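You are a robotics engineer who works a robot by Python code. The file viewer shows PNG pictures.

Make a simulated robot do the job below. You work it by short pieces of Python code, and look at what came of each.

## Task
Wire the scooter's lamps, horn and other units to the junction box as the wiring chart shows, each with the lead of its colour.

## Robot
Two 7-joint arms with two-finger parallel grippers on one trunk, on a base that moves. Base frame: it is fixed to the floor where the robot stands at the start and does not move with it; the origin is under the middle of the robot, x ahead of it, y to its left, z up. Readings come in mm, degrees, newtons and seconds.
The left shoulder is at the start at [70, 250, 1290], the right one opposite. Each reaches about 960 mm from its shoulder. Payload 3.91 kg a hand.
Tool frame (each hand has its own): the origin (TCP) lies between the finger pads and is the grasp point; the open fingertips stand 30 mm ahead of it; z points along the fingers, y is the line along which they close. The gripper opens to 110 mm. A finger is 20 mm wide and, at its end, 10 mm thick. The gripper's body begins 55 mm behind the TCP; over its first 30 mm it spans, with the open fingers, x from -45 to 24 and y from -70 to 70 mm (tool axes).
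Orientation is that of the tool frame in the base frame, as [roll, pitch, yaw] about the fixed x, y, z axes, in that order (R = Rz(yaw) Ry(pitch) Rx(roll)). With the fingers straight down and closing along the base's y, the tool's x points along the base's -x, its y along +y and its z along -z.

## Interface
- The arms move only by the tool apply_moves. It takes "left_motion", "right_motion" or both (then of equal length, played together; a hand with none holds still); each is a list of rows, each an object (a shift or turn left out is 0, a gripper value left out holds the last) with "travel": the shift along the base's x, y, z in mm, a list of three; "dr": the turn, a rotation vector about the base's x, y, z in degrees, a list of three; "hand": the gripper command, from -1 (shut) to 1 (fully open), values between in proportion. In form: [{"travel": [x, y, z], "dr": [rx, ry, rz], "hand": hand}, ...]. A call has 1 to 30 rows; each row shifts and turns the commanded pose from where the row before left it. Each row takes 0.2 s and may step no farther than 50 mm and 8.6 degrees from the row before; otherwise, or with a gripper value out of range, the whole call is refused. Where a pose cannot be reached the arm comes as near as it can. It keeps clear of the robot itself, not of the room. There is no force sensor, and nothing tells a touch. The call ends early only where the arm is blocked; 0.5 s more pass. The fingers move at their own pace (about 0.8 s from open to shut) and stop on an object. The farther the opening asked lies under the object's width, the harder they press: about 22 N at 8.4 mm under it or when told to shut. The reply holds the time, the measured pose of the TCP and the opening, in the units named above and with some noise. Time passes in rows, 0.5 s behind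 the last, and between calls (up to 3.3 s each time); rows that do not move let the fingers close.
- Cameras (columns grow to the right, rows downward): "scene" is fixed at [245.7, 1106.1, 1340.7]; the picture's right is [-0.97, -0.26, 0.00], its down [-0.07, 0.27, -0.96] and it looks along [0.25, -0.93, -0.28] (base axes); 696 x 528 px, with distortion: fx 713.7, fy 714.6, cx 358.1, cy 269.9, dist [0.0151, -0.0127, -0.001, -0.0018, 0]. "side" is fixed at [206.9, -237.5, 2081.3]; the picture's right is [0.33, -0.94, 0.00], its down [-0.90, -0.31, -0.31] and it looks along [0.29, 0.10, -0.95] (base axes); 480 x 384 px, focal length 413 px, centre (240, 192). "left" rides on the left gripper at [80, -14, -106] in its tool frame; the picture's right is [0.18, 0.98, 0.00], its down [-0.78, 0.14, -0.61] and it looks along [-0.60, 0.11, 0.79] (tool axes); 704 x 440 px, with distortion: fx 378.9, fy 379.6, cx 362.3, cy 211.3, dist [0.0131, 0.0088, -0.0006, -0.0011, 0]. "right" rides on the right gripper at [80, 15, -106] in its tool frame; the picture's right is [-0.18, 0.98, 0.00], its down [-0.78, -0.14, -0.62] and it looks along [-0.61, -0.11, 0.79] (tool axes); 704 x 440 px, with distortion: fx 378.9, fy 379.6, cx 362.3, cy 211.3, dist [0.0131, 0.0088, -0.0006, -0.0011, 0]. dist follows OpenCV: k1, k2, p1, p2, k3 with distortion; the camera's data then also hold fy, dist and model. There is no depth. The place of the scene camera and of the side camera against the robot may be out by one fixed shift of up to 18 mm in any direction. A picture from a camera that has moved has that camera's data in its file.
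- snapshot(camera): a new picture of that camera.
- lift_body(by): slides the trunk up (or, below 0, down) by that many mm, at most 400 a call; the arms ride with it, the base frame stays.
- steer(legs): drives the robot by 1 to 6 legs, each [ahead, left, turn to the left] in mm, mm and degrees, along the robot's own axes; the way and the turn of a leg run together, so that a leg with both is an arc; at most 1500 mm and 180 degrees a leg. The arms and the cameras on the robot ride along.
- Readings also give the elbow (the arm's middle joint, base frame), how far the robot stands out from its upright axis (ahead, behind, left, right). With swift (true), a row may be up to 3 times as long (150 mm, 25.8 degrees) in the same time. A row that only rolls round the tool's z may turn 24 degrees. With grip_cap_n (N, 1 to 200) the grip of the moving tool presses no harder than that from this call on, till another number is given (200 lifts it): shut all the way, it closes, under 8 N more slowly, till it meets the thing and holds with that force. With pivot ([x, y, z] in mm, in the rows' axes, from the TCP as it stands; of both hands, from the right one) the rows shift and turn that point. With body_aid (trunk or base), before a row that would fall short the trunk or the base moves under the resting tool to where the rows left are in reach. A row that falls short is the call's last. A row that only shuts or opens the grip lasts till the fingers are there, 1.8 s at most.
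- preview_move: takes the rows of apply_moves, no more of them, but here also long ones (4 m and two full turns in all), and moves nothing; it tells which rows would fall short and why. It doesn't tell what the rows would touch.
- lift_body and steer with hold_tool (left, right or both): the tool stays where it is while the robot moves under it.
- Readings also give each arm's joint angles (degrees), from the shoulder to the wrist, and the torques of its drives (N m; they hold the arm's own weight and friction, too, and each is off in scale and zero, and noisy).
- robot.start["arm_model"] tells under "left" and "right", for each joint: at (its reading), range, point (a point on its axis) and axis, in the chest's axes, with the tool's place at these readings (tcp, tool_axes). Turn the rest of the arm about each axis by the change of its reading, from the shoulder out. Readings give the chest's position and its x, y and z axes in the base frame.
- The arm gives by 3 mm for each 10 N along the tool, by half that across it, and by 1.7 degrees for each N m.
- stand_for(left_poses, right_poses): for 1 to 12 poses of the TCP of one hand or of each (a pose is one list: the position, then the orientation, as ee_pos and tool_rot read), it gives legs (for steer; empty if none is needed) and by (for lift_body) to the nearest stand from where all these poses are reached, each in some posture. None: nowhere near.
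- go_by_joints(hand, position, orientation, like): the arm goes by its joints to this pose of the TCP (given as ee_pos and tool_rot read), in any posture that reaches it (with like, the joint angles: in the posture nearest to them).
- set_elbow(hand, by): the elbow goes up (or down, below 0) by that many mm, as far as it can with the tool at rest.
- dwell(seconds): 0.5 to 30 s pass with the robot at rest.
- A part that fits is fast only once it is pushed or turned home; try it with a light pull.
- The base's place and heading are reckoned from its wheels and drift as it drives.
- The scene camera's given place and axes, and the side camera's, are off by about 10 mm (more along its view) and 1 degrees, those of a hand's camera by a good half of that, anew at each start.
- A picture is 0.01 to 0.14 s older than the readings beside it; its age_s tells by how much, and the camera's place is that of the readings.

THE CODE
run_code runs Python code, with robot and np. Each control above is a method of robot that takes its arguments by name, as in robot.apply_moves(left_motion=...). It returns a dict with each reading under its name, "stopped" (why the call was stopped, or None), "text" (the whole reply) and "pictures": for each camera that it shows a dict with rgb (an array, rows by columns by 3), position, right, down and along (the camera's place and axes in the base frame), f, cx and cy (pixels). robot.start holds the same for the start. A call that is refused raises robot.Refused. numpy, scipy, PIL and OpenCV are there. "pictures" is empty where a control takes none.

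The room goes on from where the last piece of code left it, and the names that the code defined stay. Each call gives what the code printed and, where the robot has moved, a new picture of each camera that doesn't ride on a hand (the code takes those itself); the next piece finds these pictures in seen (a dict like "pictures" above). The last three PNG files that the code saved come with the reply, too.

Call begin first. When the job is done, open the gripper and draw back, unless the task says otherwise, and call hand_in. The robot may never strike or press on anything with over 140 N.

Request:
begin()

```text
The code runs in /workdir/runs/start0.
time: 0.0
left_ee_pos: [553.8, -17.6, 1321.2]
left_tool_rot: [179.8, 0.0, -180.0]
left_gripper_width: 109.8
left_joint angles: [102.6, 12.4, -73.0, 85.7, -78.6, 110.1, -102.9]
left_joint torques: [23.06, 0.2, 9.69, -0.15, 0.11, -0.2, -0.1]
left_elbow: [457.6, 318.4, 1382.8]
right_ee_pos: [356.6, -455.7, 1411.2]
right_tool_rot: [179.9, 0.0, -180.0]
right_gripper_width: 110.0
right_joint angles: [14.5, 115.2, 19.4, 111.4, -52.3, 109.8, -150.6]
right_joint torques: [5.44, 15.89, 6.47, -4.53, 0.07, 0.0, 0.14]
right_elbow: [44.2, -610.0, 1467.2]
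trunk travel left (down, up): [-725.0, 215.0]
robot x, y, heading: [-2.1, -0.4, 0.1]
stands out: [602.0, 290.0, 391.0, 696.0]
chest position: [4.1, -2.4, 1290.0]
chest axes: [[1.0, 0.0, -0.0031], [0.0, 1.0, 0.0016], [0.0031, -0.0016, 1.0]]
at 0 s; pictures: scene, side
```

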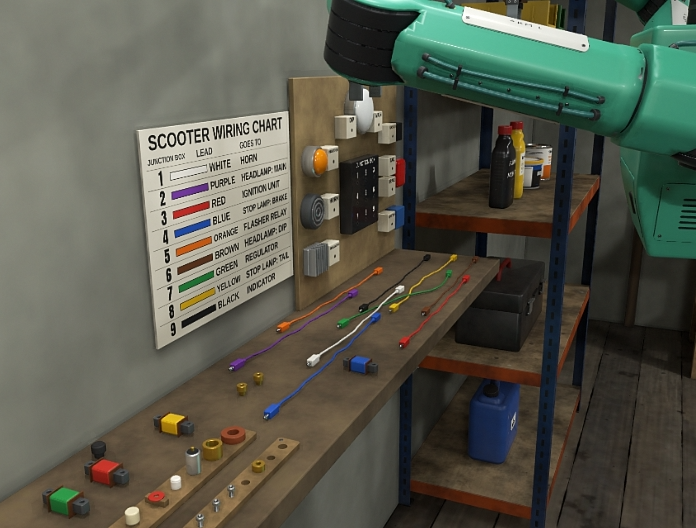

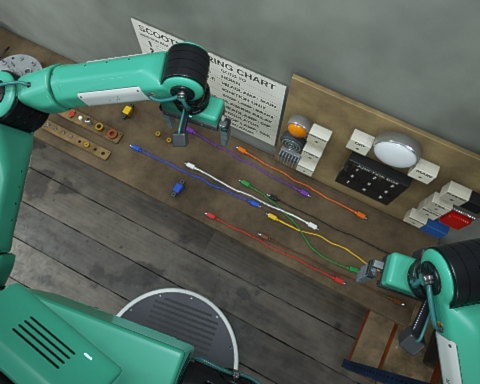

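```python
from PIL import Image
import json
print(robot.start.keys())
print(robot.start['arm_model'])
print([m for m in dir(robot) if not m.startswith('_')])
def save(p,name,scale=1,crop=None):
    im=Image.fromarray(np.asarray(p['rgb'] if isinstance(p,dict) else p).astype(np.uint8))
    if crop: im=im.crop(crop)
    if scale!=1: im=im.resize((int(im.width*scale),int(im.height*scale)),Image.LANCZOS)
    im.save(name)
l=robot.snapshot(camera='left'); r=robot.snapshot(camera='right')
print(l['text'])
print({k:v for k,v in l['pictures']['left'].items() if k!='rgb'})
save(l['pictures']['left'],'l.png',1.5); save(r['pictures']['right'],'r.png',1.5)
save(robot.start['pictures']['scene'],'s.png',3,(120,60,520,440))
```

```text
dict_keys(['stopped', 'text', 'time', 'left_ee_pos', 'left_tool_rot', 'left_gripper_width', 'left_joint angles', 'left_joint torques', 'left_elbow', 'right_ee_pos', 'right_tool_rot', 'right_gripper_width', 'right_joint angles', 'right_joint torques', 'right_elbow', 'trunk travel left (down, up)', 'robot x, y, heading', 'stands out', 'chest position', 'chest axes', 'pictures', 'arm_model'])
{'left': {'at': [102.59, 12.45, -73.0, 85.67, -78.61, 110.15, -102.91], 'range': [[-66.0, 170.0], [-23.0, 147.0], [-147.0, 147.0], [2.0, 144.0], [-164.0, 164.0], [-115.0, 115.0], [-172.0, 172.0]], 'point': [[66.0, 176.5, 0.2], [66.0, 252.1, 0.1], [180.3, 278.0, 26.0], [449.7, 319.8, 92.9], [493.1, 217.3, 137.9], [545.4, -12.8, 225.3], [545.7, -12.9, 170.3]], 'axis': [[0.0, -1.0, 0.0016], [-0.221, 0.0016, 0.9753], [-0.9524, -0.2159, -0.2154], [0.2728, -0.2871, -0.9182], [-0.2078, 0.9143, -0.3476], [0.9747, 0.2234, 0.0047], [-0.0054, 0.0022, 1.0]], 'slides': [False, False, False, False, False, False, False], 'tcp': [546.4, -13.2, 35.3], 'tool_axes': [[-1.0, 0.0, -0.0054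], [0.0001, 1.0, -0.0022], [0.0054, -0.0022, -1.0]]}, 'right': {'at': [14.54, 115.22, 19.39, 111.45, -52.28, 109.78, -150.6], 'range': [[-66.0, 170.0], [-23.0, 147.0], [-147.0, 147.0], [2.0, 144.0], [-164.0, 164.0], [-115.0, 115.0], [-172.0, 172.0]], 'point': [[66.0, -172.3, 0.8], [66.0, -247.9, 0.9], [53.0, -356.4, 50.6], [39.5, -606.6, 177.0], [140.4, -567.6, 229.1], [346.1, -451.1, 315.1], [346.4, -451.2, 260.1]], 'axis': [[0.0, -1.0, 0.0016], [-0.9672, -0.0004, -0.254], [-0.1082, -0.904, 0.4136], [-0.5379, 0.4032, 0.7404], [0.8177, 0.4631, 0.3419], [-0.4913, 0.871, -0.0048], [0.0056, -0.0023, -1.0]], 'slides': [False, False, False, False, False, False, False], 'tcp': [347.2, -451.5, 125.1], 'tool_axes': [[-1.0, -0.0005, -0.0056], [-0.0005, 1.0, -0.0023], [0.0056, -0.0023, -1.0]]}}
['Refused', 'start']
taken
{'position': array([ 474. ,  -30.6, 1426.7]), 'right': array([-0.179 ,  0.9839,  0.0018]), 'down': array([0.777 , 0.1402, 0.6137]), 'along': array([ 0.6035,  0.1112, -0.7896]), 'f': 378.9, 'cx': 362.3, 'cy': 211.3, 'fy': 379.6, 'dist': array([ 0.0131,  0.0088, -0.0006, -0.0011,  0.    ]), 'model': 'radial', 'age_s': 0.096}
at 0 s; pictures: l.png, r.png, s.png
```

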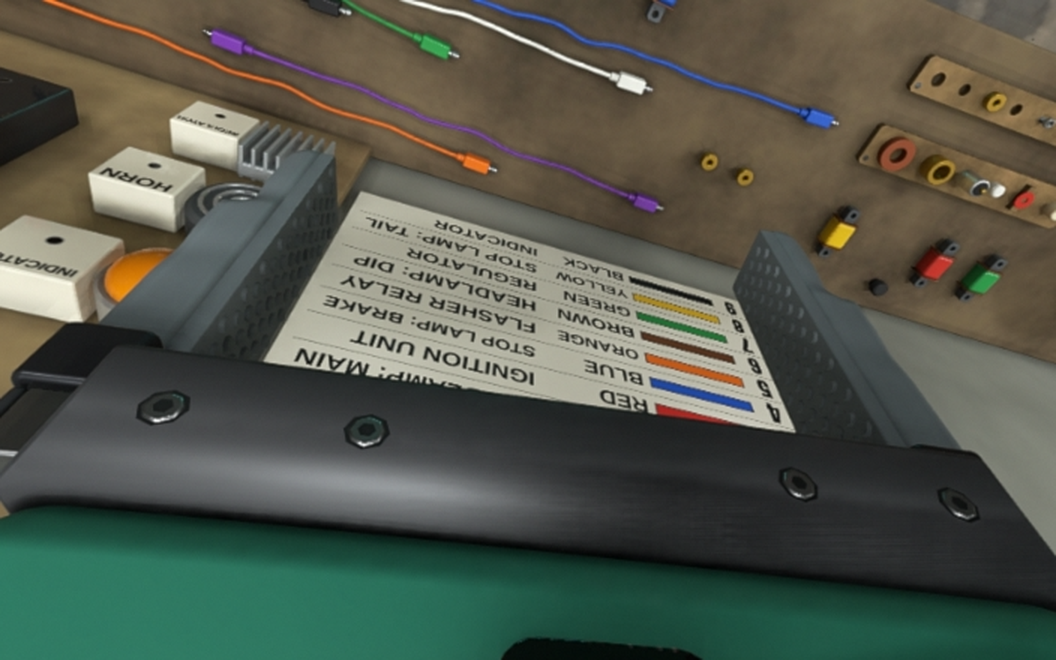

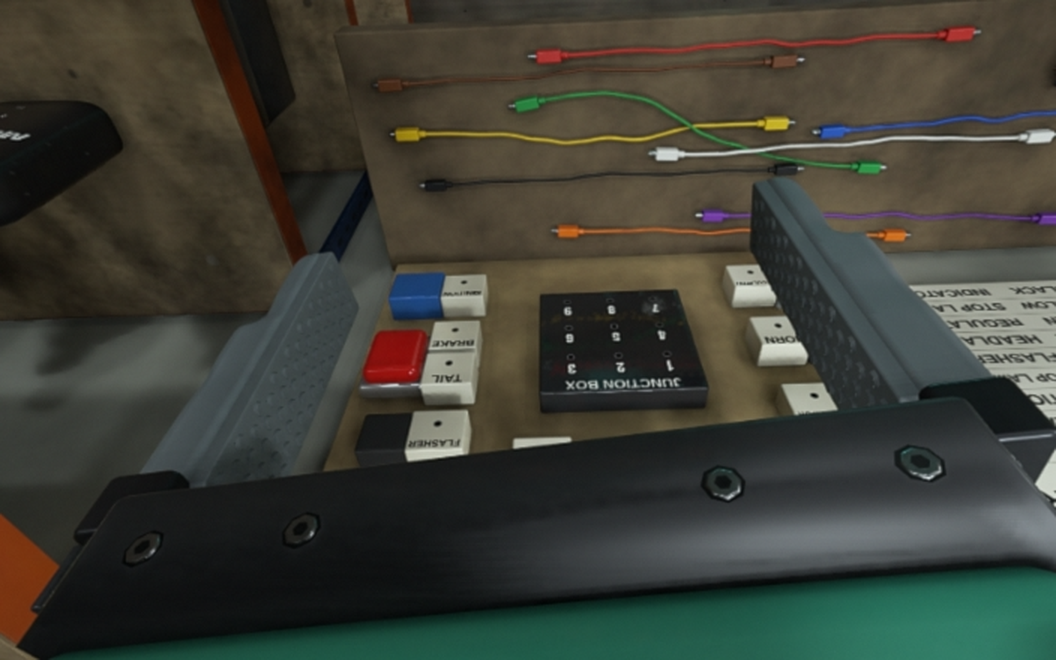

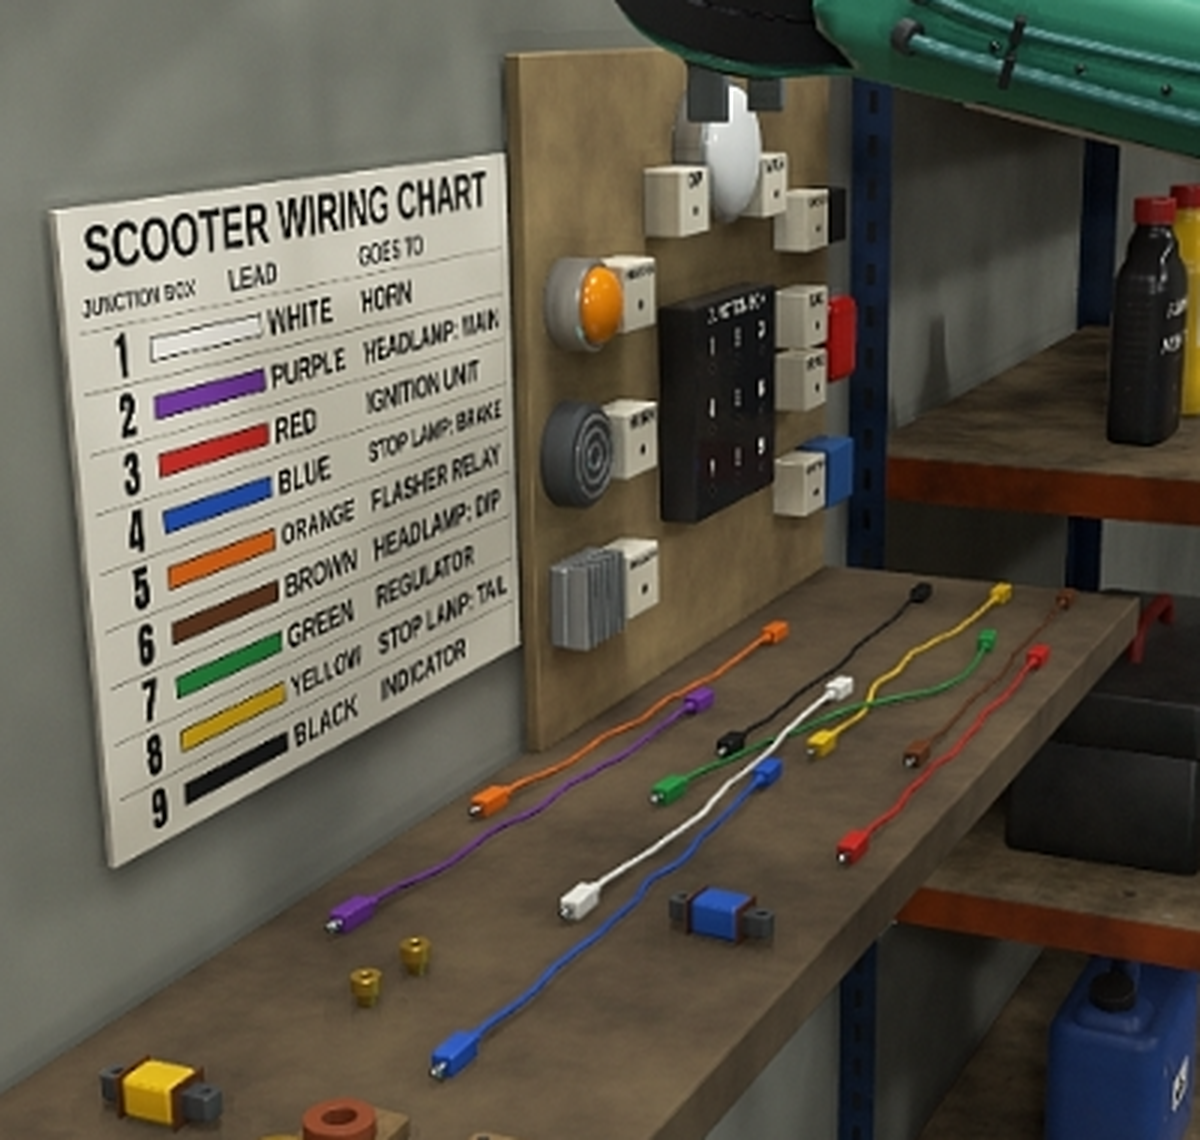

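```python
import cv2
from scipy.spatial.transform import Rotation as Rot
from scipy.optimize import least_squares
np.set_printoptions(precision=2,suppress=True,linewidth=160)
def Kof(p):
    return np.array([[p['f'],0,p['cx']],[0,p.get('fy',p['f']),p['cy']],[0,0,1.]]), np.array(p.get('dist',np.zeros(5)),float)
def Rcam(p): return np.array([p['right'],p['down'],p['along']],float).T
def ray(p,uv):
    K,D=Kof(p)
    n=cv2.undistortPoints(np.array(uv,float).reshape(1,1,2),K,D).ravel()
    d=Rcam(p)@np.array([n[0],n[1],1.]); return np.array(p['position'],float),d/np.linalg.norm(d)
def proj(p,X):
    K,D=Kof(p); X=np.atleast_2d(np.array(X,float))
    Xc=(X-np.array(p['position']))@Rcam(p)
    uv,_=cv2.projectPoints(Xc.reshape(-1,1,3),np.zeros(3),np.zeros(3),K,D)
    return uv.reshape(-1,2)
def tri(obs):
    A=np.zeros((3,3));b=np.zeros(3);rs=[]
    for p,uv in obs:
        o,d=ray(p,uv);M=np.eye(3)-np.outer(d,d);A+=M;b+=M@o;rs.append((o,M))
    X=np.linalg.solve(A,b)
    return X,np.array([np.linalg.norm(M@(X-o)) for o,M in rs])
def onplane(p,uv,P0,n):
    o,d=ray(p,uv);t=(np.array(P0)-o)@n/(d@n);return o+t*d
S0=robot.start['pictures']['scene'];D0=robot.start['pictures']['side'];L0=l['pictures']['left'];R0=r['pictures']['right']
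def sc(u,v): return (120+u/3,60+v/3)
pts={
'orangeL':[(S0,sc(490,800)),(R0,(893/1.5,236/1.5)),(L0,(477/1.5,163/1.5)),(D0,(241,150))],
'orangeR':[(S0,sc(775,632)),(R0,(567/1.5,231/1.5)),(D0,(361,215))],
'greenL':[(S0,sc(668,790)),(R0,(868/1.5,168/1.5)),(L0,(435/1.5,46/1.5))],
'whiteL':[(S0,sc(580,900)),(R0,(1038/1.5,136/1.5)),(L0,(630/1.5,82/1.5))],
'blueL':[(S0,sc(455,1054)),(L0,(820/1.5,118/1.5)),(D0,(135,148))],
'redL':[(S0,sc(853,846)),(R0,(960/1.5,34/1.5)),(D0,(210,216))],
'redR':[(S0,sc(1038,655)),(R0,(547/1.5,57/1.5)),(D0,(339,280))],
'brownR':[(S0,sc(1066,599)),(R0,(388/1.5,85/1.5))],
'horn':[(S0,sc(643,449)),(L0,(153/1.5,165/1.5))],
'ind':[(S0,sc(641,305)),(L0,(54/1.5,240/1.5))],
'reg':[(S0,sc(645,589)),(L0,(219/1.5,114/1.5)),(R0,(751/1.5,274/1.5))],
'flash':[(S0,sc(817,226)),(R0,(438/1.5,424/1.5))],
'tail':[(S0,sc(817,326)),(R0,(449/1.5,362/1.5))],
'brake':[(S0,sc(816,387)),(R0,(455/1.5,330/1.5))],
'ign':[(S0,sc(815,491)),(R0,(464/1.5,282/1.5))],
}
for k,v in pts.items(): print(k,*tri(v))
save(D0,'d.png',2.5)
```

```text
orangeL [713.69 -62.26 867.92] [8.11 9.33 7.94 5.51]
orangeR [ 630.13 -478.97  866.22] [ 7.24 10.22  3.57]
greenL [ 612.84 -107.79  867.35] [8.96 8.46 3.9 ]
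whiteL [609.69  73.96 869.13] [8.59 7.17 4.35]
blueL [605.2  261.06 869.75] [5.55 8.72 5.34]
redL [477.37 -46.38 868.36] [5.51 9.55 4.5 ]
redR [ 420.7  -466.94  864.96] [6.14 9.54 3.57]
brownR [ 420.26 -643.55  862.02] [7.9 7.9]
horn [ 672.23 -264.37 1051.26] [6.12 6.12]
ind [ 672.82 -264.19 1149.76] [6.73 6.73]
reg [ 676.06 -266.6   953.97] [10.13  3.62 10.35]
flash [ 628.18 -602.06 1173.98] [9.18 9.18]
tail [ 628.21 -603.3  1092.95] [9.46 9.46]
brake [ 628.69 -603.75 1042.28] [9.37 9.37]
ign [ 628.2  -603.67  953.95] [8.74 8.74]
at 0 s; pictures: d.png
```

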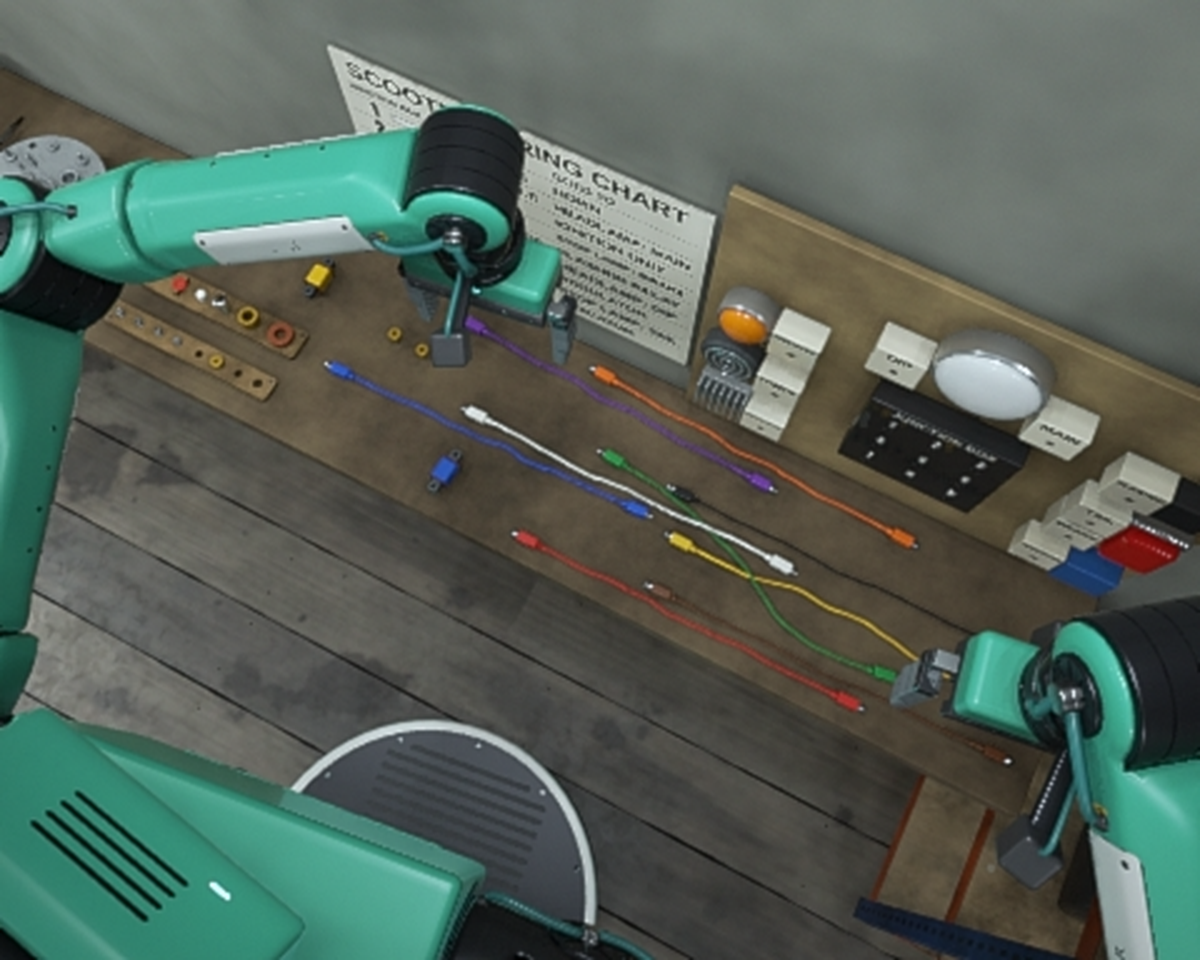

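```python
AM=robot.start['arm_model']
def Rrpy(a): return Rot.from_euler('xyz',a,degrees=True).as_matrix()
def rpy(R): return Rot.from_matrix(R).as_euler('xyz',degrees=True)
def rv(v): return Rot.from_rotvec(np.radians(v)).as_matrix()
def rlog(R): return np.degrees(Rot.from_matrix(R).as_rotvec())
def unit(v): v=np.array(v,float); return v/np.linalg.norm(v)
ST=dict(robot.start)
def rodr(a,t):
    K=np.array([[0,-a[2],a[1]],[a[2],0,-a[0]],[-a[1],a[0],0]]);return np.eye(3)+np.sin(t)*K+(1-np.cos(t))*K@K
def fk(h,q,chest=None):
    m=AM[h];R=np.eye(3);t=np.zeros(3);P=[];Ax=[]
    for i in range(7):
        a=unit(m['axis'][i]);p=np.array(m['point'][i])
        P.append(R@p+t);Ax.append(R@a)
        Ri=rodr(a,np.radians(q[i]-m['at'][i]));ti=p-Ri@p
        t=R@ti+t;R=R@Ri
    tcp=R@np.array(m['tcp'])+t;Rt=R@np.array(m['tool_axes']).T
    cp,cR=chest if chest else (np.array(ST['chest position']),np.array(ST['chest axes']).T)
    return cR@tcp+cp,cR@Rt,np.array(P)@cR.T+cp,np.array(Ax)@cR.T
def ik(h,p,R,q0,chest=None,wq=0.02):
    rg=np.array(AM[h]['range']);q0=np.clip(q0,rg[:,0]+1.01,rg[:,1]-1.01)
    def f(q):
        a,b,_,_=fk(h,q,chest);return np.r_[a-p,5*rlog(b@R.T),wq*(q-q0)]
    s=least_squares(f,q0,bounds=(rg[:,0]+1,rg[:,1]-1),max_nfev=60)
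    return s.x,np.linalg.norm(s.fun[:6])
for h in('left','right'):
    a,b,P,_=fk(h,ST[h+'_joint angles']);print(a,ST[h+'_ee_pos'],P)
    a,b,P,A=fk(h,np.zeros(7));print(a,b,P,A)
TH=np.radians(-7.5)
N=np.array([np.cos(TH),np.sin(TH),0]);U=np.array([-np.sin(TH),np.cos(TH),0]);Z=np.array([0,0,1.])
def toolR(d,alpha,up=Z):
    d=unit(d);up=unit(up-(up@d)*d);a=np.radians(alpha)
    z=np.sin(a)*d-np.cos(a)*up;x=np.cos(a)*d+np.sin(a)*up
    return np.array([x,np.cross(z,x),z]).T
rng=np.random.default_rng(0)
def sols(h,p,R,n=12,chest=None):
    rg=np.array(AM[h]['range']);out=[]
    for i in range(n):
        q,e=ik(h,p,R,rng.uniform(rg[:,0],rg[:,1]),chest,wq=0.002)
        if e<1: out.append(q)
    return out
for nm,p,R in[('ins',[610,-430,1070],toolR(N,55)),('pickR',[520,-500,890],toolR(-U,55)),('pickL',[570,-200,890],toolR(U,55))]:
    print(nm)
    for q in sols('right',np.array(p),R): print(q.round(0),fk('right',q)[2][3].round(0))
```

```text
[ 550.23  -16.28 1323.59] [553.8, -17.6, 1321.2] [[  70.1   174.1  1290.28]
 [  70.1   249.7  1290.3 ]
 [ 184.5   275.46 1315.91]
 [ 454.13  316.91 1382.1 ]
 [ 497.52  214.26 1426.78]
 [ 549.75  -16.08 1513.59]
 [ 549.9   -16.12 1458.59]]
[ 70.18 249.63 330.22] [[-1. -0.  0.]
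 [-0.  1. -0.]
 [-0. -0. -1.]] [[  70.1   174.1  1290.28]
 [  70.12  249.7  1290.27]
 [  70.16  249.68 1170.25]
 [  90.11  249.62  890.24]
 [  70.09  249.67  771.86]
 [  70.18  249.67  520.23]
 [  70.2   249.65  465.22]] [[ 0. -1.  0.]
 [ 1.  0. -0.]
 [ 0.  0.  1.]
 [ 0. -1. -0.]
 [-0.  0.  1.]
 [ 0. -1.  0.]
 [-0.  0.  1.]]
[ 351.88 -454.36 1413.26] [356.6, -455.7, 1411.2] [[  70.1  -174.7  1290.32]
 [  70.1  -250.3  1290.3 ]
 [  57.3  -358.9  1339.84]
 [  44.3  -609.34 1465.81]
 [ 145.39 -570.52 1517.67]
 [ 351.43 -454.32 1603.27]
 [ 351.54 -454.32 1548.27]]
[  70.15 -250.47  330.38] [[-1.  0. -0.]
 [ 0.  1. -0.]
 [ 0. -0. -1.]] [[  70.1  -174.7  1290.32]
 [  70.1  -250.3  1290.3 ]
 [  70.1  -250.36 1170.25]
 [  90.16 -250.35  890.33]
 [  70.11 -250.39  771.95]
 [  70.12 -250.42  520.39]
 [  70.11 -250.46  465.39]] [[ 0. -1.  0.]
 [-1.  0.  0.]
 [-0. -0. -1.]
 [-0. -1.  0.]
 [ 0. -0. -1.]
 [-0. -1.  0.]
 [-0. -0. -1.]]
ins
[ -61.  109.   37.  118. -160.   44.   94.] [ 204. -624. 1346.]
[  13.   52.   -8.  118. -154.   67.   37.] [ 144. -563. 1051.]
[  14.   22.   12.  118. -162.   79.    6.] [ 177. -401.  935.]
[  45.   75.  -57.  118.   27.  -53. -113.] [ 162. -632. 1213.]
[ 109.  -22.  131.  118.  153.   64. -118.] [ 430. -115. 1402.]
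[-44. 144.  -3. 118.  -5. -39. -27.] [ 307. -488. 1509.]
[ 115.  -17.  138.  118.  153.   60. -127.] [ 427. -150. 1441.]
pickR
[  46.   53.  -73.   93. -154.  114.  135.] [ 260. -557. 1117.]
[  46.   53.  -73.   93.   26. -114.  -45.] [ 260. -557. 1117.]
[  93.   42. -143.   93. -116.   89.  160.] [ 377. -508. 1289.]
[ 20. -12.  28.  93. 109.  81.  66.] [ 220. -174.  927.]
[ 89. -22. 137.  93. -21.  22. 131.] [ 446. -113. 1272.]
[ 93. -18. 144.  93. 143. -25. -37.] [ 455. -138. 1294.]
[ 92. -19. 143.  93. -34.  24. 141.] [ 453. -133. 1290.]
pickL
[  91.   43. -141.   91. -163.  -30.   49.] [ 371. -514. 1282.]
[ 28.  44. -42.  91. -79.  58. -70.] [ 220. -520. 1035.]
[  15.   11.    4.   91. -115.   96.  -75.] [ 189. -329.  916.]
[ 43.  52. -67.  91. -63.  46. -76.] [ 254. -552. 1102.]
[ 33.  48. -52.  91. 107. -53. 108.] [ 233. -536. 1063.]
[ 56.  54. -85.  91. 130. -38.  97.] [ 280. -560. 1148.]
[  16.    3.   12.   91.   57. -104.  101.] [ 198. -276.  912.]
[ 52.  53. -81.  91. 127. -40.  99.] [ 274. -559. 1137.]
at 0 s; pictures: none, as the robot has not moved
```

```python
rs=[robot.dwell(seconds=0.5) for i in range(6)]
for x in rs: print(x['right_ee_pos'],x['right_tool_rot'],x['right_joint angles'],x['chest position'],x['right_gripper_width'])
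print(rs[-1]['text'])
for i in range(3):
    s=robot.snapshot(camera='right');p=s['pictures']['right'];print(s.keys(),p['position'],p['along']*1000)
ST=rs[-1]
def pose(h,s=None):
    s=s or ST;return np.array(s[h+'_ee_pos'],float),Rrpy(s[h+'_tool_rot'])
def rows_to(p0,R0,p1,R1,step=40,astep=7.5,n=None):
    d=np.array(p1)-p0;w=rlog(R1@R0.T)
    n=n or max(1,int(np.ceil(max(np.linalg.norm(d)/step,np.linalg.norm(w)/astep))))
    return [{'travel':(d/n).tolist(),'dr':(w/n).tolist()} for i in range(n)]
p0,R0_=pose('right')
pv=robot.preview_move(right_motion=[{'travel':[0,0,0],'dr':[0,0,-170]}]);print(pv)
pv=robot.preview_move(right_motion=[{'travel':[0,0,0],'dr':[0,0,170]}]);print(pv)
```

```text
[356.7, -455.4, 1411.2] [179.9, -0.1, -180.0] [14.5, 115.3, 19.4, 111.4, -52.2, 109.7, -150.6] [4.1, -2.4, 1290.0] 110.0
[356.7, -455.4, 1411.1] [179.9, -0.1, -180.0] [14.5, 115.2, 19.4, 111.4, -52.2, 109.8, -150.6] [4.1, -2.4, 1290.0] 110.0
[356.7, -455.4, 1411.1] [179.9, -0.1, -180.0] [14.5, 115.2, 19.4, 111.4, -52.2, 109.8, -150.6] [4.1, -2.4, 1290.0] 110.0
[356.7, -455.4, 1411.1] [179.9, -0.1, -180.0] [14.5, 115.2, 19.4, 111.4, -52.2, 109.8, -150.6] [4.1, -2.4, 1290.0] 110.0
[356.7, -455.4, 1411.1] [179.9, -0.1, -180.0] [14.5, 115.2, 19.4, 111.4, -52.2, 109.8, -150.6] [4.1, -2.4, 1290.0] 110.0
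[356.7, -455.4, 1411.1] [179.9, -0.1, -180.0] [14.5, 115.2, 19.4, 111.4, -52.2, 109.8, -150.6] [4.1, -2.4, 1290.0] 110.0
time: 3.1
left_ee_pos: [553.7, -17.2, 1321.3]
left_tool_rot: [179.8, -0.1, -180.0]
left_gripper_width: 109.8
left_joint angles: [102.6, 12.5, -73.0, 85.6, -78.6, 110.2, -102.9]
left_joint torques: [22.94, 0.59, 9.39, 0.54, 0.12, -0.18, -0.12]
left_elbow: [457.6, 318.4, 1382.8]
right_ee_pos: [356.7, -455.4, 1411.1]
right_tool_rot: [179.9, -0.1, -180.0]
right_gripper_width: 110.0
right_joint angles: [14.5, 115.2, 19.4, 111.4, -52.2, 109.8, -150.6]
right_joint torques: [5.42, 16.18, 6.18, -4.54, -0.03, 0.0, 0.14]
right_elbow: [44.2, -610.0, 1467.2]
trunk travel left (down, up): [-725.0, 215.0]
robot x, y, heading: [-2.1, -0.4, 0.1]
stands out: [602.0, 290.0, 391.0, 696.0]
chest position: [4.1, -2.4, 1290.0]
chest axes: [[1.0, 0.0, -0.0031], [0.0, 1.0, 0.0016], [0.0031, -0.0016, 1.0]]
dict_keys(['stopped', 'text', 'taken', 'pictures']) [ 276.  -442.  1517.3] [ 604.  -108.7 -789.5]
dict_keys(['stopped', 'text', 'taken', 'pictures']) [ 276.  -442.  1517.3] [ 604.  -108.7 -789.5]
dict_keys(['stopped', 'text', 'taken', 'pictures']) [ 276.  -442.  1517.3] [ 604.  -108.7 -789.5]
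{'stopped': None, 'text': 'every row is in reach', 'every row is in reach': '', 'pictures': {}}
{'stopped': None, 'text': 'right hand would fall short: row 1 (row 1: joint 6, 7 at its end (1 is at the shoulder); short by 1.0 mm and 144.0 degrees; another posture of the arm reaches the last pose; with body_aid the robot looks for a place from which the rows are in reach)', 'right hand would fall short': 'row 1 (row 1: joint 6, 7 at its end (1 is at the shoulder); short by 1.0 mm and 144.0 degrees; another posture of the arm reaches the last pose; with body_aid the robot looks for a place from which the rows are in reach)', 'pictures': {}}
at 3 s; pictures: scene, side
```

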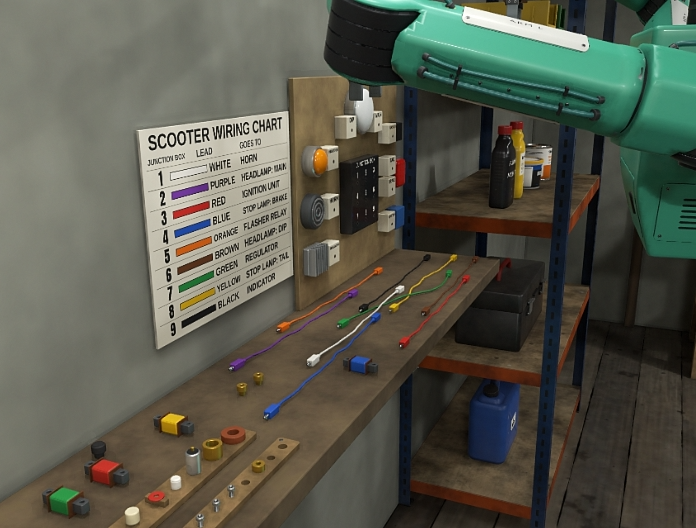

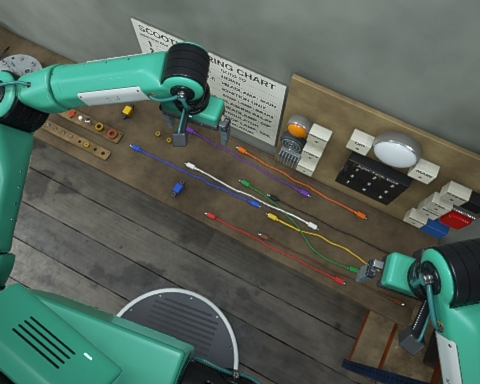

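```python
def q_of(h): return np.array(ST[h+'_joint angles'],float)
def jpath(h,q0,q1,n=10):
    for t in np.linspace(0,1,n+1):
        a,b,P,_=fk(h,q0+(q1-q0)*t);print('tcp',a.round(0),'z',b[:,2].round(2),'elb',P[3].round(0),'wr',P[5].round(0))
pT=np.array([450,-410,1200.]);RT=toolR(N,75)
for like in ([20,50,-20,120,20,-60,-140],[20,50,-20,120,-150,60,30]):
    q,e=ik('right',pT,RT,np.array(like,float));print(q,e);jpath('right',q_of('right'),q)
```

```text
[ -15.06   49.79   27.01  143.     28.03  -60.4  -144.8 ] 38.37573094727482
tcp [ 352. -454. 1413.] z [ 0.  0. -1.] elb [  44. -609. 1466.] wr [ 351. -454. 1603.]
tcp [ 385. -394. 1382.] z [ 0.11  0.35 -0.93] elb [  62. -627. 1426.] wr [ 365. -461. 1559.]
tcp [ 407. -337. 1377.] z [ 0.18  0.67 -0.72] elb [  75. -640. 1383.] wr [ 373. -464. 1514.]
tcp [ 424. -298. 1392.] z [ 0.25  0.87 -0.42] elb [  84. -648. 1338.] wr [ 377. -464. 1471.]
tcp [ 441. -284. 1416.] z [ 0.34  0.94 -0.08] elb [  89. -650. 1292.] wr [ 376. -462. 1430.]
tcp [ 461. -296. 1433.] z [0.47 0.85 0.22] elb [  88. -648. 1246.] wr [ 371. -458. 1391.]
tcp [ 483. -327. 1432.] z [0.64 0.66 0.4 ] elb [  83. -640. 1200.] wr [ 362. -452. 1355.]
tcp [ 503. -367. 1404.] z [0.81 0.41 0.43] elb [  74. -628. 1156.] wr [ 350. -444. 1323.]
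tcp [ 513. -403. 1350.] z [0.94 0.17 0.3 ] elb [  60. -610. 1115.] wr [ 334. -436. 1293.]
tcp [ 506. -426. 1276.] z [ 1.   -0.    0.05] elb [  43. -588. 1077.] wr [ 316. -426. 1267.]
tcp [ 479. -431. 1194.] z [ 0.96 -0.08 -0.26] elb [  22. -562. 1043.] wr [ 296. -415. 1244.]
[ -11.15   44.55   26.81  143.   -150.44   63.44   28.95] 38.36103393566843
tcp [ 352. -454. 1413.] z [ 0.  0. -1.] elb [  44. -609. 1466.] wr [ 351. -454. 1603.]
tcp [ 383. -464. 1370.] z [ 0.1  -0.01 -0.99] elb [  61. -628. 1422.] wr [ 364. -462. 1559.]
tcp [ 411. -468. 1329.] z [ 0.21 -0.01 -0.98] elb [  75. -641. 1376.] wr [ 371. -467. 1514.]
tcp [ 436. -468. 1292.] z [ 0.33  0.   -0.95] elb [  84. -649. 1328.] wr [ 374. -468. 1471.]
tcp [ 457. -463. 1260.] z [ 0.44  0.02 -0.9 ] elb [  90. -650. 1278.] wr [ 373. -466. 1430.]
tcp [ 474. -457. 1234.] z [ 0.56  0.03 -0.83] elb [  90. -645. 1228.] wr [ 368. -462. 1392.]
tcp [ 487. -449. 1215.] z [ 0.67  0.04 -0.74] elb [  87. -635. 1180.] wr [ 359. -456. 1356.]
tcp [ 494. -442. 1202.] z [ 0.77  0.03 -0.64] elb [  79. -618. 1133.] wr [ 347. -448. 1323.]
tcp [ 495. -436. 1194.] z [ 0.85  0.01 -0.52] elb [  67. -596. 1089.] wr [ 333. -438. 1293.]
tcp [ 490. -432. 1192.] z [ 0.92 -0.03 -0.39] elb [  52. -569. 1049.] wr [ 315. -427. 1267.]
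tcp [ 479. -431. 1194.] z [ 0.96 -0.08 -0.26] elb [  34. -537. 1013.] wr [ 296. -415. 1244.]
at 3 s; pictures: none, as the robot has not moved
```

```python
def upd(s):
    global ST
    ST=s
    if s.get('stopped'): print('STOPPED:',s['stopped'])
    return s
def brief(h='right'):
    print(h,'pos',ST[h+'_ee_pos'],'rot',ST[h+'_tool_rot'],'w',ST[h+'_gripper_width'],'q',ST[h+'_joint angles'],'elb',ST[h+'_elbow'])
s=upd(robot.steer(legs=[[0,0,-20]]));print(s['text'])
pT=np.array([450,-410,1200.]);RT=toolR(N,75)
q,e=ik('right',pT,RT,np.array([20,50,-20,120,-150,60,30.]));print(q,e);jpath('right',q_of('right'),q)
```

```text
time: 5.0
left_ee_pos: [514.3, -206.2, 1322.1]
left_tool_rot: [179.7, -0.1, 160.0]
left_gripper_width: 109.8
left_joint angles: [102.6, 12.4, -73.0, 85.6, -78.6, 110.2, -102.9]
left_joint torques: [23.01, 1.02, 9.61, 0.43, 0.07, -0.2, -0.12]
left_elbow: [535.8, 145.4, 1384.1]
right_ee_pos: [178.8, -550.1, 1410.7]
right_tool_rot: [179.8, -0.1, 160.2]
right_gripper_width: 110.0
right_joint angles: [14.5, 115.2, 19.4, 111.4, -52.2, 109.8, -150.6]
right_joint torques: [5.0, 16.42, 6.53, -4.72, 0.15, -0.1, 0.15]
right_elbow: [-166.8, -590.4, 1463.1]
trunk travel left (down, up): [-725.0, 215.0]
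robot x, y, heading: [-1.2, -1.4, -19.8]
stands out: [601.0, 290.0, 390.0, 697.0]
chest position: [1.9, -3.5, 1289.4]
chest axes: [[0.9403, -0.3402, -0.0029], [0.3402, 0.9403, 0.0021], [0.002, -0.003, 1.0]]
[  25.05   41.75  -19.95  137.49 -162.03   68.96   36.85] 0.00380358600460576
tcp [ 175. -547. 1413.] z [ 0.  0. -1.] elb [-167. -588. 1465.] wr [ 175. -547. 1603.]
tcp [ 194. -579. 1364.] z [ 0.08 -0.05 -1.  ] elb [-164. -610. 1418.] wr [ 179. -570. 1553.]
tcp [ 217. -601. 1316.] z [ 0.16 -0.09 -0.98] elb [-157. -627. 1369.] wr [ 186. -583. 1502.]
tcp [ 243. -613. 1270.] z [ 0.25 -0.14 -0.96] elb [-145. -638. 1319.] wr [ 196. -586. 1452.]
tcp [ 274. -613. 1230.] z [ 0.34 -0.18 -0.92] elb [-130. -644. 1269.] wr [ 209. -579. 1406.]
tcp [ 308. -602. 1198.] z [ 0.45 -0.21 -0.87] elb [-110. -643. 1221.] wr [ 222. -562. 1363.]
tcp [ 343. -580. 1175.] z [ 0.56 -0.22 -0.8 ] elb [ -88. -637. 1174.] wr [ 236. -538. 1326.]
tcp [ 377. -548. 1163.] z [ 0.68 -0.22 -0.7 ] elb [ -62. -624. 1131.] wr [ 248. -506. 1296.]
tcp [ 408. -507. 1163.] z [ 0.79 -0.2  -0.58] elb [ -34. -606. 1090.] wr [ 258. -469. 1273.]
tcp [ 434. -461. 1176.] z [ 0.89 -0.17 -0.43] elb [  -4. -583. 1054.] wr [ 265. -429. 1257.]
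tcp [ 450. -410. 1200.] z [ 0.96 -0.13 -0.26] elb [  28. -554. 1023.] wr [ 268. -386. 1249.]
at 5 s; pictures: scene, side
```

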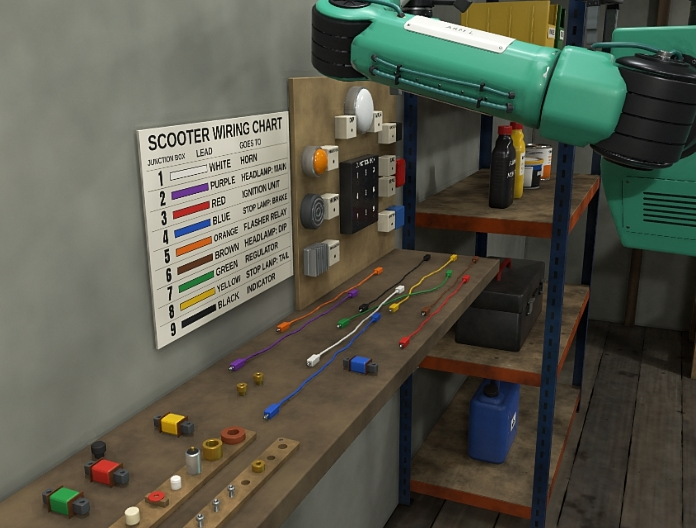

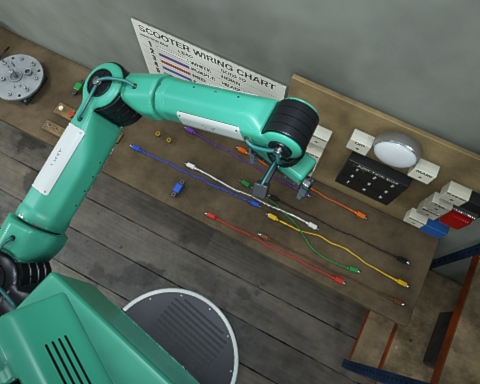

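```python
def rows(h,rs,**kw):
    out=None
    for i in range(0,len(rs),30):
        out=upd(robot.apply_moves(**{h+'_motion':rs[i:i+30]},**kw))
        if out.get('stopped'): break
    return out
def move(h,p,R=None,step=35,astep=7,hand=None,check=True,**kw):
    p0,R0=pose(h);R=R0 if R is None else R
    rs=rows_to(p0,R0,np.array(p,float),R,step,astep)
    if hand is not None: rs[0]['hand']=hand
    if check and len(rs)>2:
        pv=robot.preview_move(**{h+'_motion':[{'travel':(np.array(p)-p0).tolist(),'dr':rlog(R@R0.T).tolist()}]})
        if 'every row is in reach' not in pv['text']:
            raise RuntimeError('preview: '+pv['text'])
    s=rows(h,rs,**kw)
    p1,R1=pose(h);e=np.linalg.norm(p1-p);a=np.linalg.norm(rlog(R1@R.T))
    if e>2 or a>1: print('move err',(p1-p).round(1),a.round(2))
    return s
def gbj(h,p,R,like):
    s=upd(robot.go_by_joints(hand=h,position=[float(v) for v in p],orientation=[float(v) for v in rpy(R)],like=[float(v) for v in like]));return s
SH=[]
def snap(h='right',tag=''):
    p=robot.snapshot(camera=h)['pictures'][h];p=dict(p)
    if h in('left','right'):
        p['tp'],p['tR']=pose(h);p['w']=ST[h+'_gripper_width'];p['q']=q_of(h)
    p['cam']=h;p['tag']=tag;p['id']=len(SH);SH.append(p);return p
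move('left',[450,60,1320]);brief('left')
s=gbj('right',pT,RT,[25,45,-25,137,-158,66,38]);brief()
a=snap();save(a,'a.png',2)
```

```text
move err [1.6 3.  0.8] 0.1
left pos [451.6, 63.0, 1320.8] rot [179.8, -0.1, 160.0] w 109.8 q [115.9, 52.5, -80.5, 124.0, -59.3, 105.0, -103.0] elb [470.8, 421.3, 1403.8]
right pos [451.7, -409.4, 1198.6] rot [179.6, -75.0, -7.1] w 110.0 q [-45.9, 128.8, 29.3, 138.1, -2.9, -56.9, -58.3] elb [63.2, -613.6, 1454.8]
at 12 s; pictures: scene, side, a.png
```

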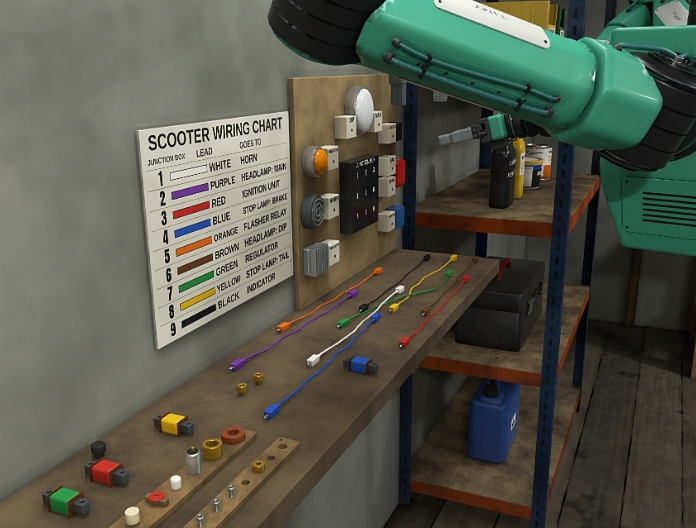

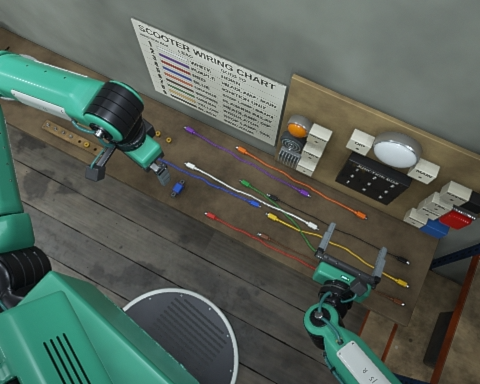

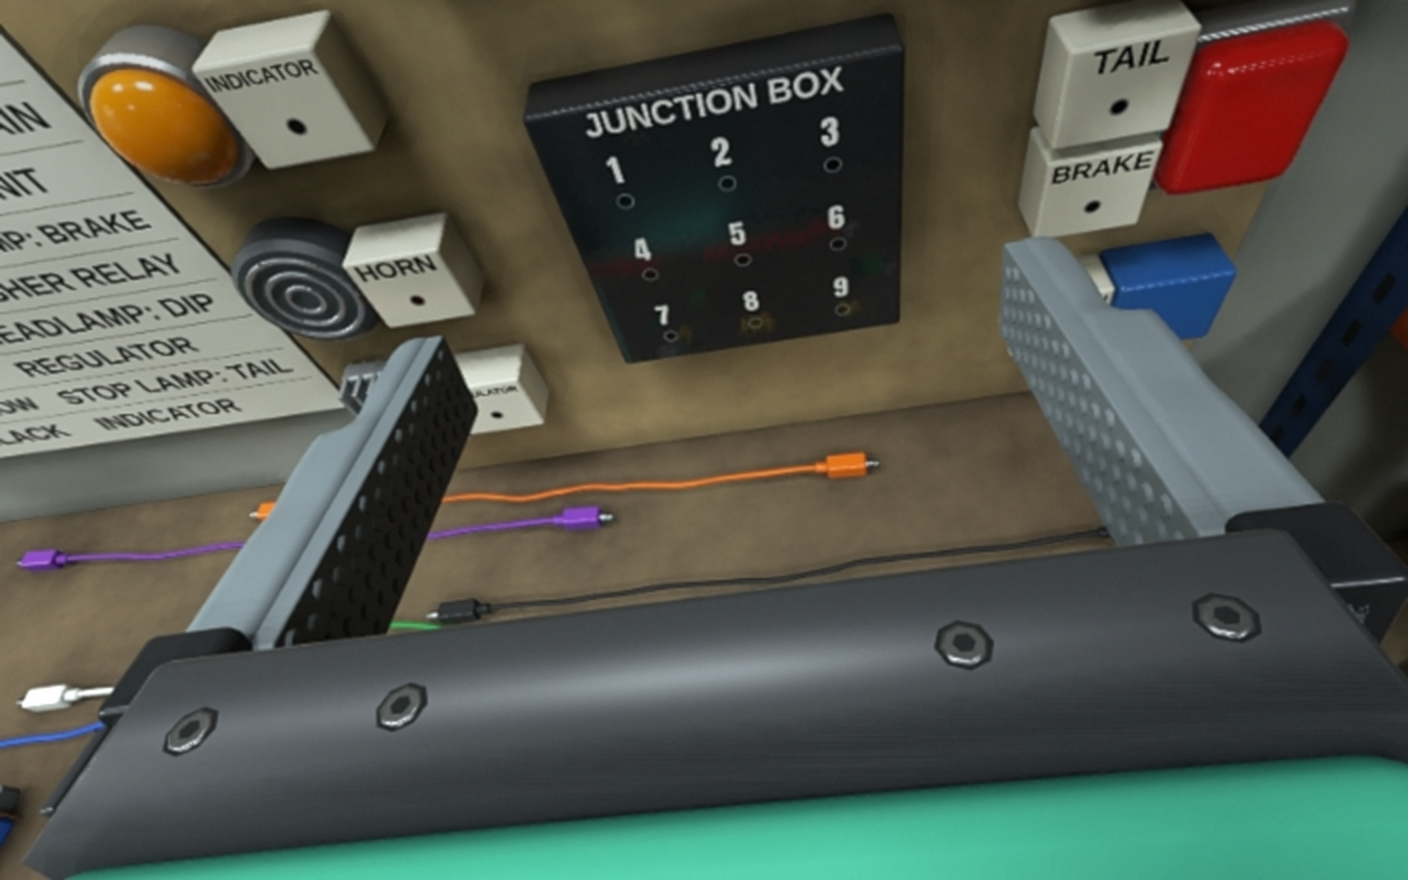

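```python
s=upd(robot.set_elbow(hand='right',by=-250));brief()
CAMP={'right':np.array([80,15,-106.]),'left':np.array([80,-14,-106.])}
def Rz(a): return rv([0,0,a])
def look(h,T,dist,yaw,alpha,roll=0):
    d=Rz(yaw)@N
    R=toolR(d,alpha)
    v=unit(np.array([0,0,65.])-CAMP[h])
    R=R@rv(v*roll)
    return np.array(T)-R@(CAMP[h]+dist*v),R
def clearance(p,R):
    pts=[[x,y,z] for x in(-10,10) for y in(-65,65) for z in(30,)]+[[x,y,-55] for x in(-45,24) for y in(-70,70)]+[[105,y,-90] for y in(-15,45)]
    W=np.array(pts)@R.T+p
    return (-(W-JB)@N).min(),W[:,2].min()-860
JB=np.array([650,-435,1050.])
views=[(JB,300,0,85,0),(JB,240,0,100,0),(JB,240,0,70,0),(JB,260,25,80,0),(JB,260,-25,80,0),(JB,260,0,85,25),(JB,260,0,85,-25)]
for v in views:
    p,R=look('right',*v);q,e=ik('right',p,R,q_of('right'));print(p,clearance(p,R),q,e)
```

```text
right pos [451.2, -410.2, 1198.8] rot [179.7, -74.9, -7.3] w 110.0 q [-64.6, 116.7, 53.7, 138.1, 4.4, -56.9, -79.1] elb [33.7, -650.7, 1360.2]
[ 490.05 -422.78 1110.92] (np.float64(129.42199039688177), np.float64(210.88435497270257)) [-65.   137.09  27.54 126.18 -26.72 -69.87 -42.04] 0.016265596180735153
[ 537.71 -424.26 1051.83] (np.float64(81.45382910409595), np.float64(137.96645125515727)) [-65.   146.    18.13 117.57 -36.17 -76.94 -26.5 ] 70.44867809876216
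[ 553.59 -426.35 1107.96] (np.float64(65.10327351701328), np.float64(224.48002588380564)) [-65.   138.01  38.09 117.17  -3.74 -49.35 -55.8 ] 0.009113013886438892
[ 535.69 -476.91 1101.74] (np.float64(52.046630013797525), np.float64(206.97063921702284)) [-65.   127.27  30.28 107.1  -71.75 -32.05 -10.08] 0.03765652526363145
[ 544.42 -374.37 1101.74] (np.float64(56.77417878515069), np.float64(206.97063921702284)) [-65.   146.    40.79 124.05   9.49 -79.78 -50.36] 62.06827452826155
[ 527.63 -413.27 1095.32] (np.float64(80.05213012981528), np.float64(177.17675539479092)) [-65.   146.    30.33 122.35  -8.81 -73.32 -20.65] 13.67655996872108
[ 524.23 -436.23 1090.99] (np.float64(81.75549931769841), np.float64(168.39222552197134)) [-65.   139.35  23.1  116.56 -41.2  -59.08 -50.64] 0.017242420033347288
at 13 s; pictures: scene, side
```

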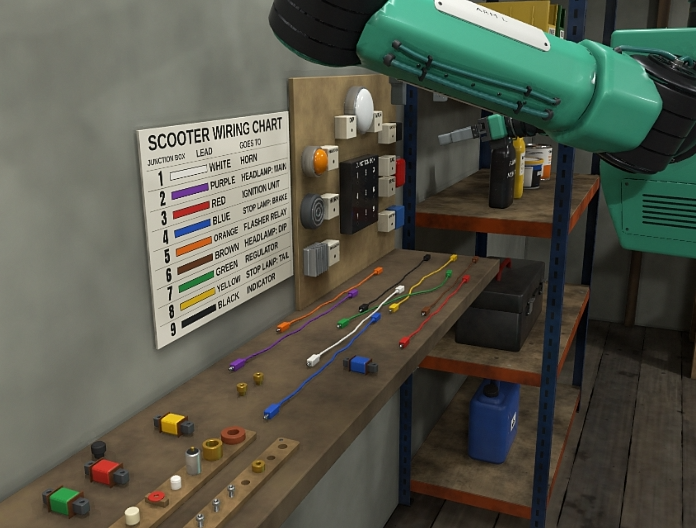

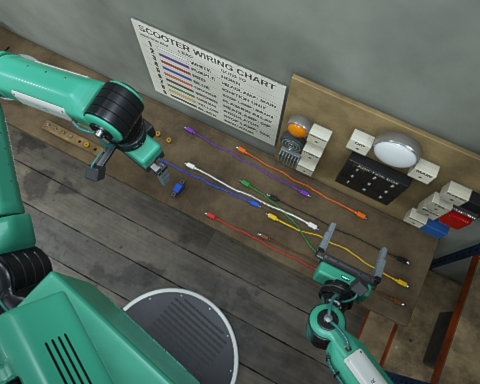

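```python
def ikel(h,p,R,q0,elz,chest=None):
    rg=np.array(AM[h]['range']);q0=np.clip(q0,rg[:,0]+1.01,rg[:,1]-1.01)
    def f(q):
        a,b,P,_=fk(h,q,chest);return np.r_[a-p,5*rlog(b@R.T),0.02*(P[3][2]-elz),0.001*(q-q0)]
    s=least_squares(f,q0,bounds=(rg[:,0]+1,rg[:,1]-1),max_nfev=80)
    return s.x,np.linalg.norm(s.fun[:6])
p,R=np.array([470,-420,1150.]),toolR(N,70)
for ez in(1000,1050,1100,1150,1200,1250):
    q,e=ikel('right',p,R,np.array([45,60,-50,125,25,-55,-120.]),ez);print(q,e,fk('right',q)[2][3])
q,e=ikel('right',p,R,np.array([45,60,-50,125,25,-55,-120.]),1120);jpath('right',q_of('right'),q)
```

```text
[  21.42   38.54  -19.12  132.36   18.64  -67.26 -148.21] 1.4030510844318835e-05 [  23.84 -533.09 1000.05]
[  26.93   47.72  -28.31  132.36   17.76  -63.9  -137.01] 9.589619509069182e-06 [  15.4  -578.29 1050.03]
[  34.7    55.01  -39.12  132.36   16.38  -61.13 -126.9 ] 4.776710402292115e-06 [  12.88 -610.17 1100.02]
[  45.58   60.64  -52.71  132.36   14.59  -58.81 -117.27] 6.586788544927104e-06 [  14.67 -632.42 1150.  ]
[  60.24   64.37  -69.89  132.36   12.43  -56.88 -107.79] 1.649546569441013e-05 [  19.99 -646.7  1199.96]
[ 77.89  65.7  -89.99 132.36   9.93 -55.31 -98.23] 2.5922794440902322e-05 [  28.53 -653.79 1249.92]
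tcp [ 449. -408. 1202.] z [ 0.96 -0.13 -0.26] elb [  32. -648. 1361.] wr [ 267. -384. 1251.]
tcp [ 429. -472. 1212.] z [ 0.93 -0.27 -0.25] elb [ -18. -650. 1367.] wr [ 252. -421. 1258.]
tcp [ 405. -525. 1216.] z [ 0.89 -0.38 -0.24] elb [ -64. -650. 1358.] wr [ 235. -453. 1262.]
tcp [ 381. -565. 1212.] z [ 0.85 -0.46 -0.25] elb [-101. -647. 1337.] wr [ 219. -477. 1259.]
tcp [ 362. -590. 1200.] z [ 0.82 -0.51 -0.27] elb [-128. -643. 1305.] wr [ 207. -493. 1251.]
tcp [ 355. -599. 1182.] z [ 0.8  -0.52 -0.3 ] elb [-140. -639. 1266.] wr [ 202. -500. 1238.]
tcp [ 360. -592. 1163.] z [ 0.81 -0.5  -0.33] elb [-137. -635. 1224.] wr [ 207. -497. 1225.]
tcp [ 378. -569. 1147.] z [ 0.83 -0.44 -0.35] elb [-118. -632. 1185.] wr [ 221. -485. 1214.]
tcp [ 406. -531. 1139.] z [ 0.86 -0.35 -0.36] elb [ -85. -629. 1152.] wr [ 242. -464. 1207.]
tcp [ 439. -481. 1140.] z [ 0.9  -0.25 -0.36] elb [ -40. -625. 1130.] wr [ 267. -434. 1208.]
tcp [ 470. -420. 1150.] z [ 0.93 -0.12 -0.34] elb [  13. -620. 1120.] wr [ 293. -397. 1215.]
at 13 s; pictures: none, as the robot has not moved
```

```python
s=gbj('right',p,R,q);brief();print(s['text'])
```

```text
right pos [469.9, -420.0, 1149.8] rot [179.8, -69.9, -7.2] w 110.0 q [55.4, 63.6, -64.3, 133.0, 13.0, -57.9, -110.7] elb [17.7, -644.0, 1187.5]
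time: 19.2
left_ee_pos: [450.7, 63.9, 1320.9]
left_tool_rot: [179.8, -0.1, 160.0]
left_gripper_width: 109.8
left_joint angles: [116.5, 52.5, -81.0, 123.9, -59.1, 104.8, -103.2]
left_joint torques: [14.12, -4.27, 7.27, -2.5, 0.14, -0.15, -0.08]
left_elbow: [470.4, 413.6, 1406.9]
right_ee_pos: [469.9, -420.0, 1149.8]
right_tool_rot: [179.8, -69.9, -7.2]
right_gripper_width: 110.0
right_joint angles: [55.4, 63.6, -64.3, 133.0, 13.0, -57.9, -110.7]
right_joint torques: [14.93, 6.92, 8.43, 2.87, -0.69, 0.13, 0.07]
right_elbow: [17.7, -644.0, 1187.5]
trunk travel left (down, up): [-725.0, 215.0]
robot x, y, heading: [-1.2, -1.4, -19.8]
stands out: [629.0, 290.0, 628.0, 677.0]
chest position: [3.6, -1.8, 1288.5]
chest axes: [[0.9405, -0.3398, -0.0031], [0.3398, 0.9405, 0.0002], [0.0028, -0.0013, 1.0]]
at 19 s; pictures: scene, side
```

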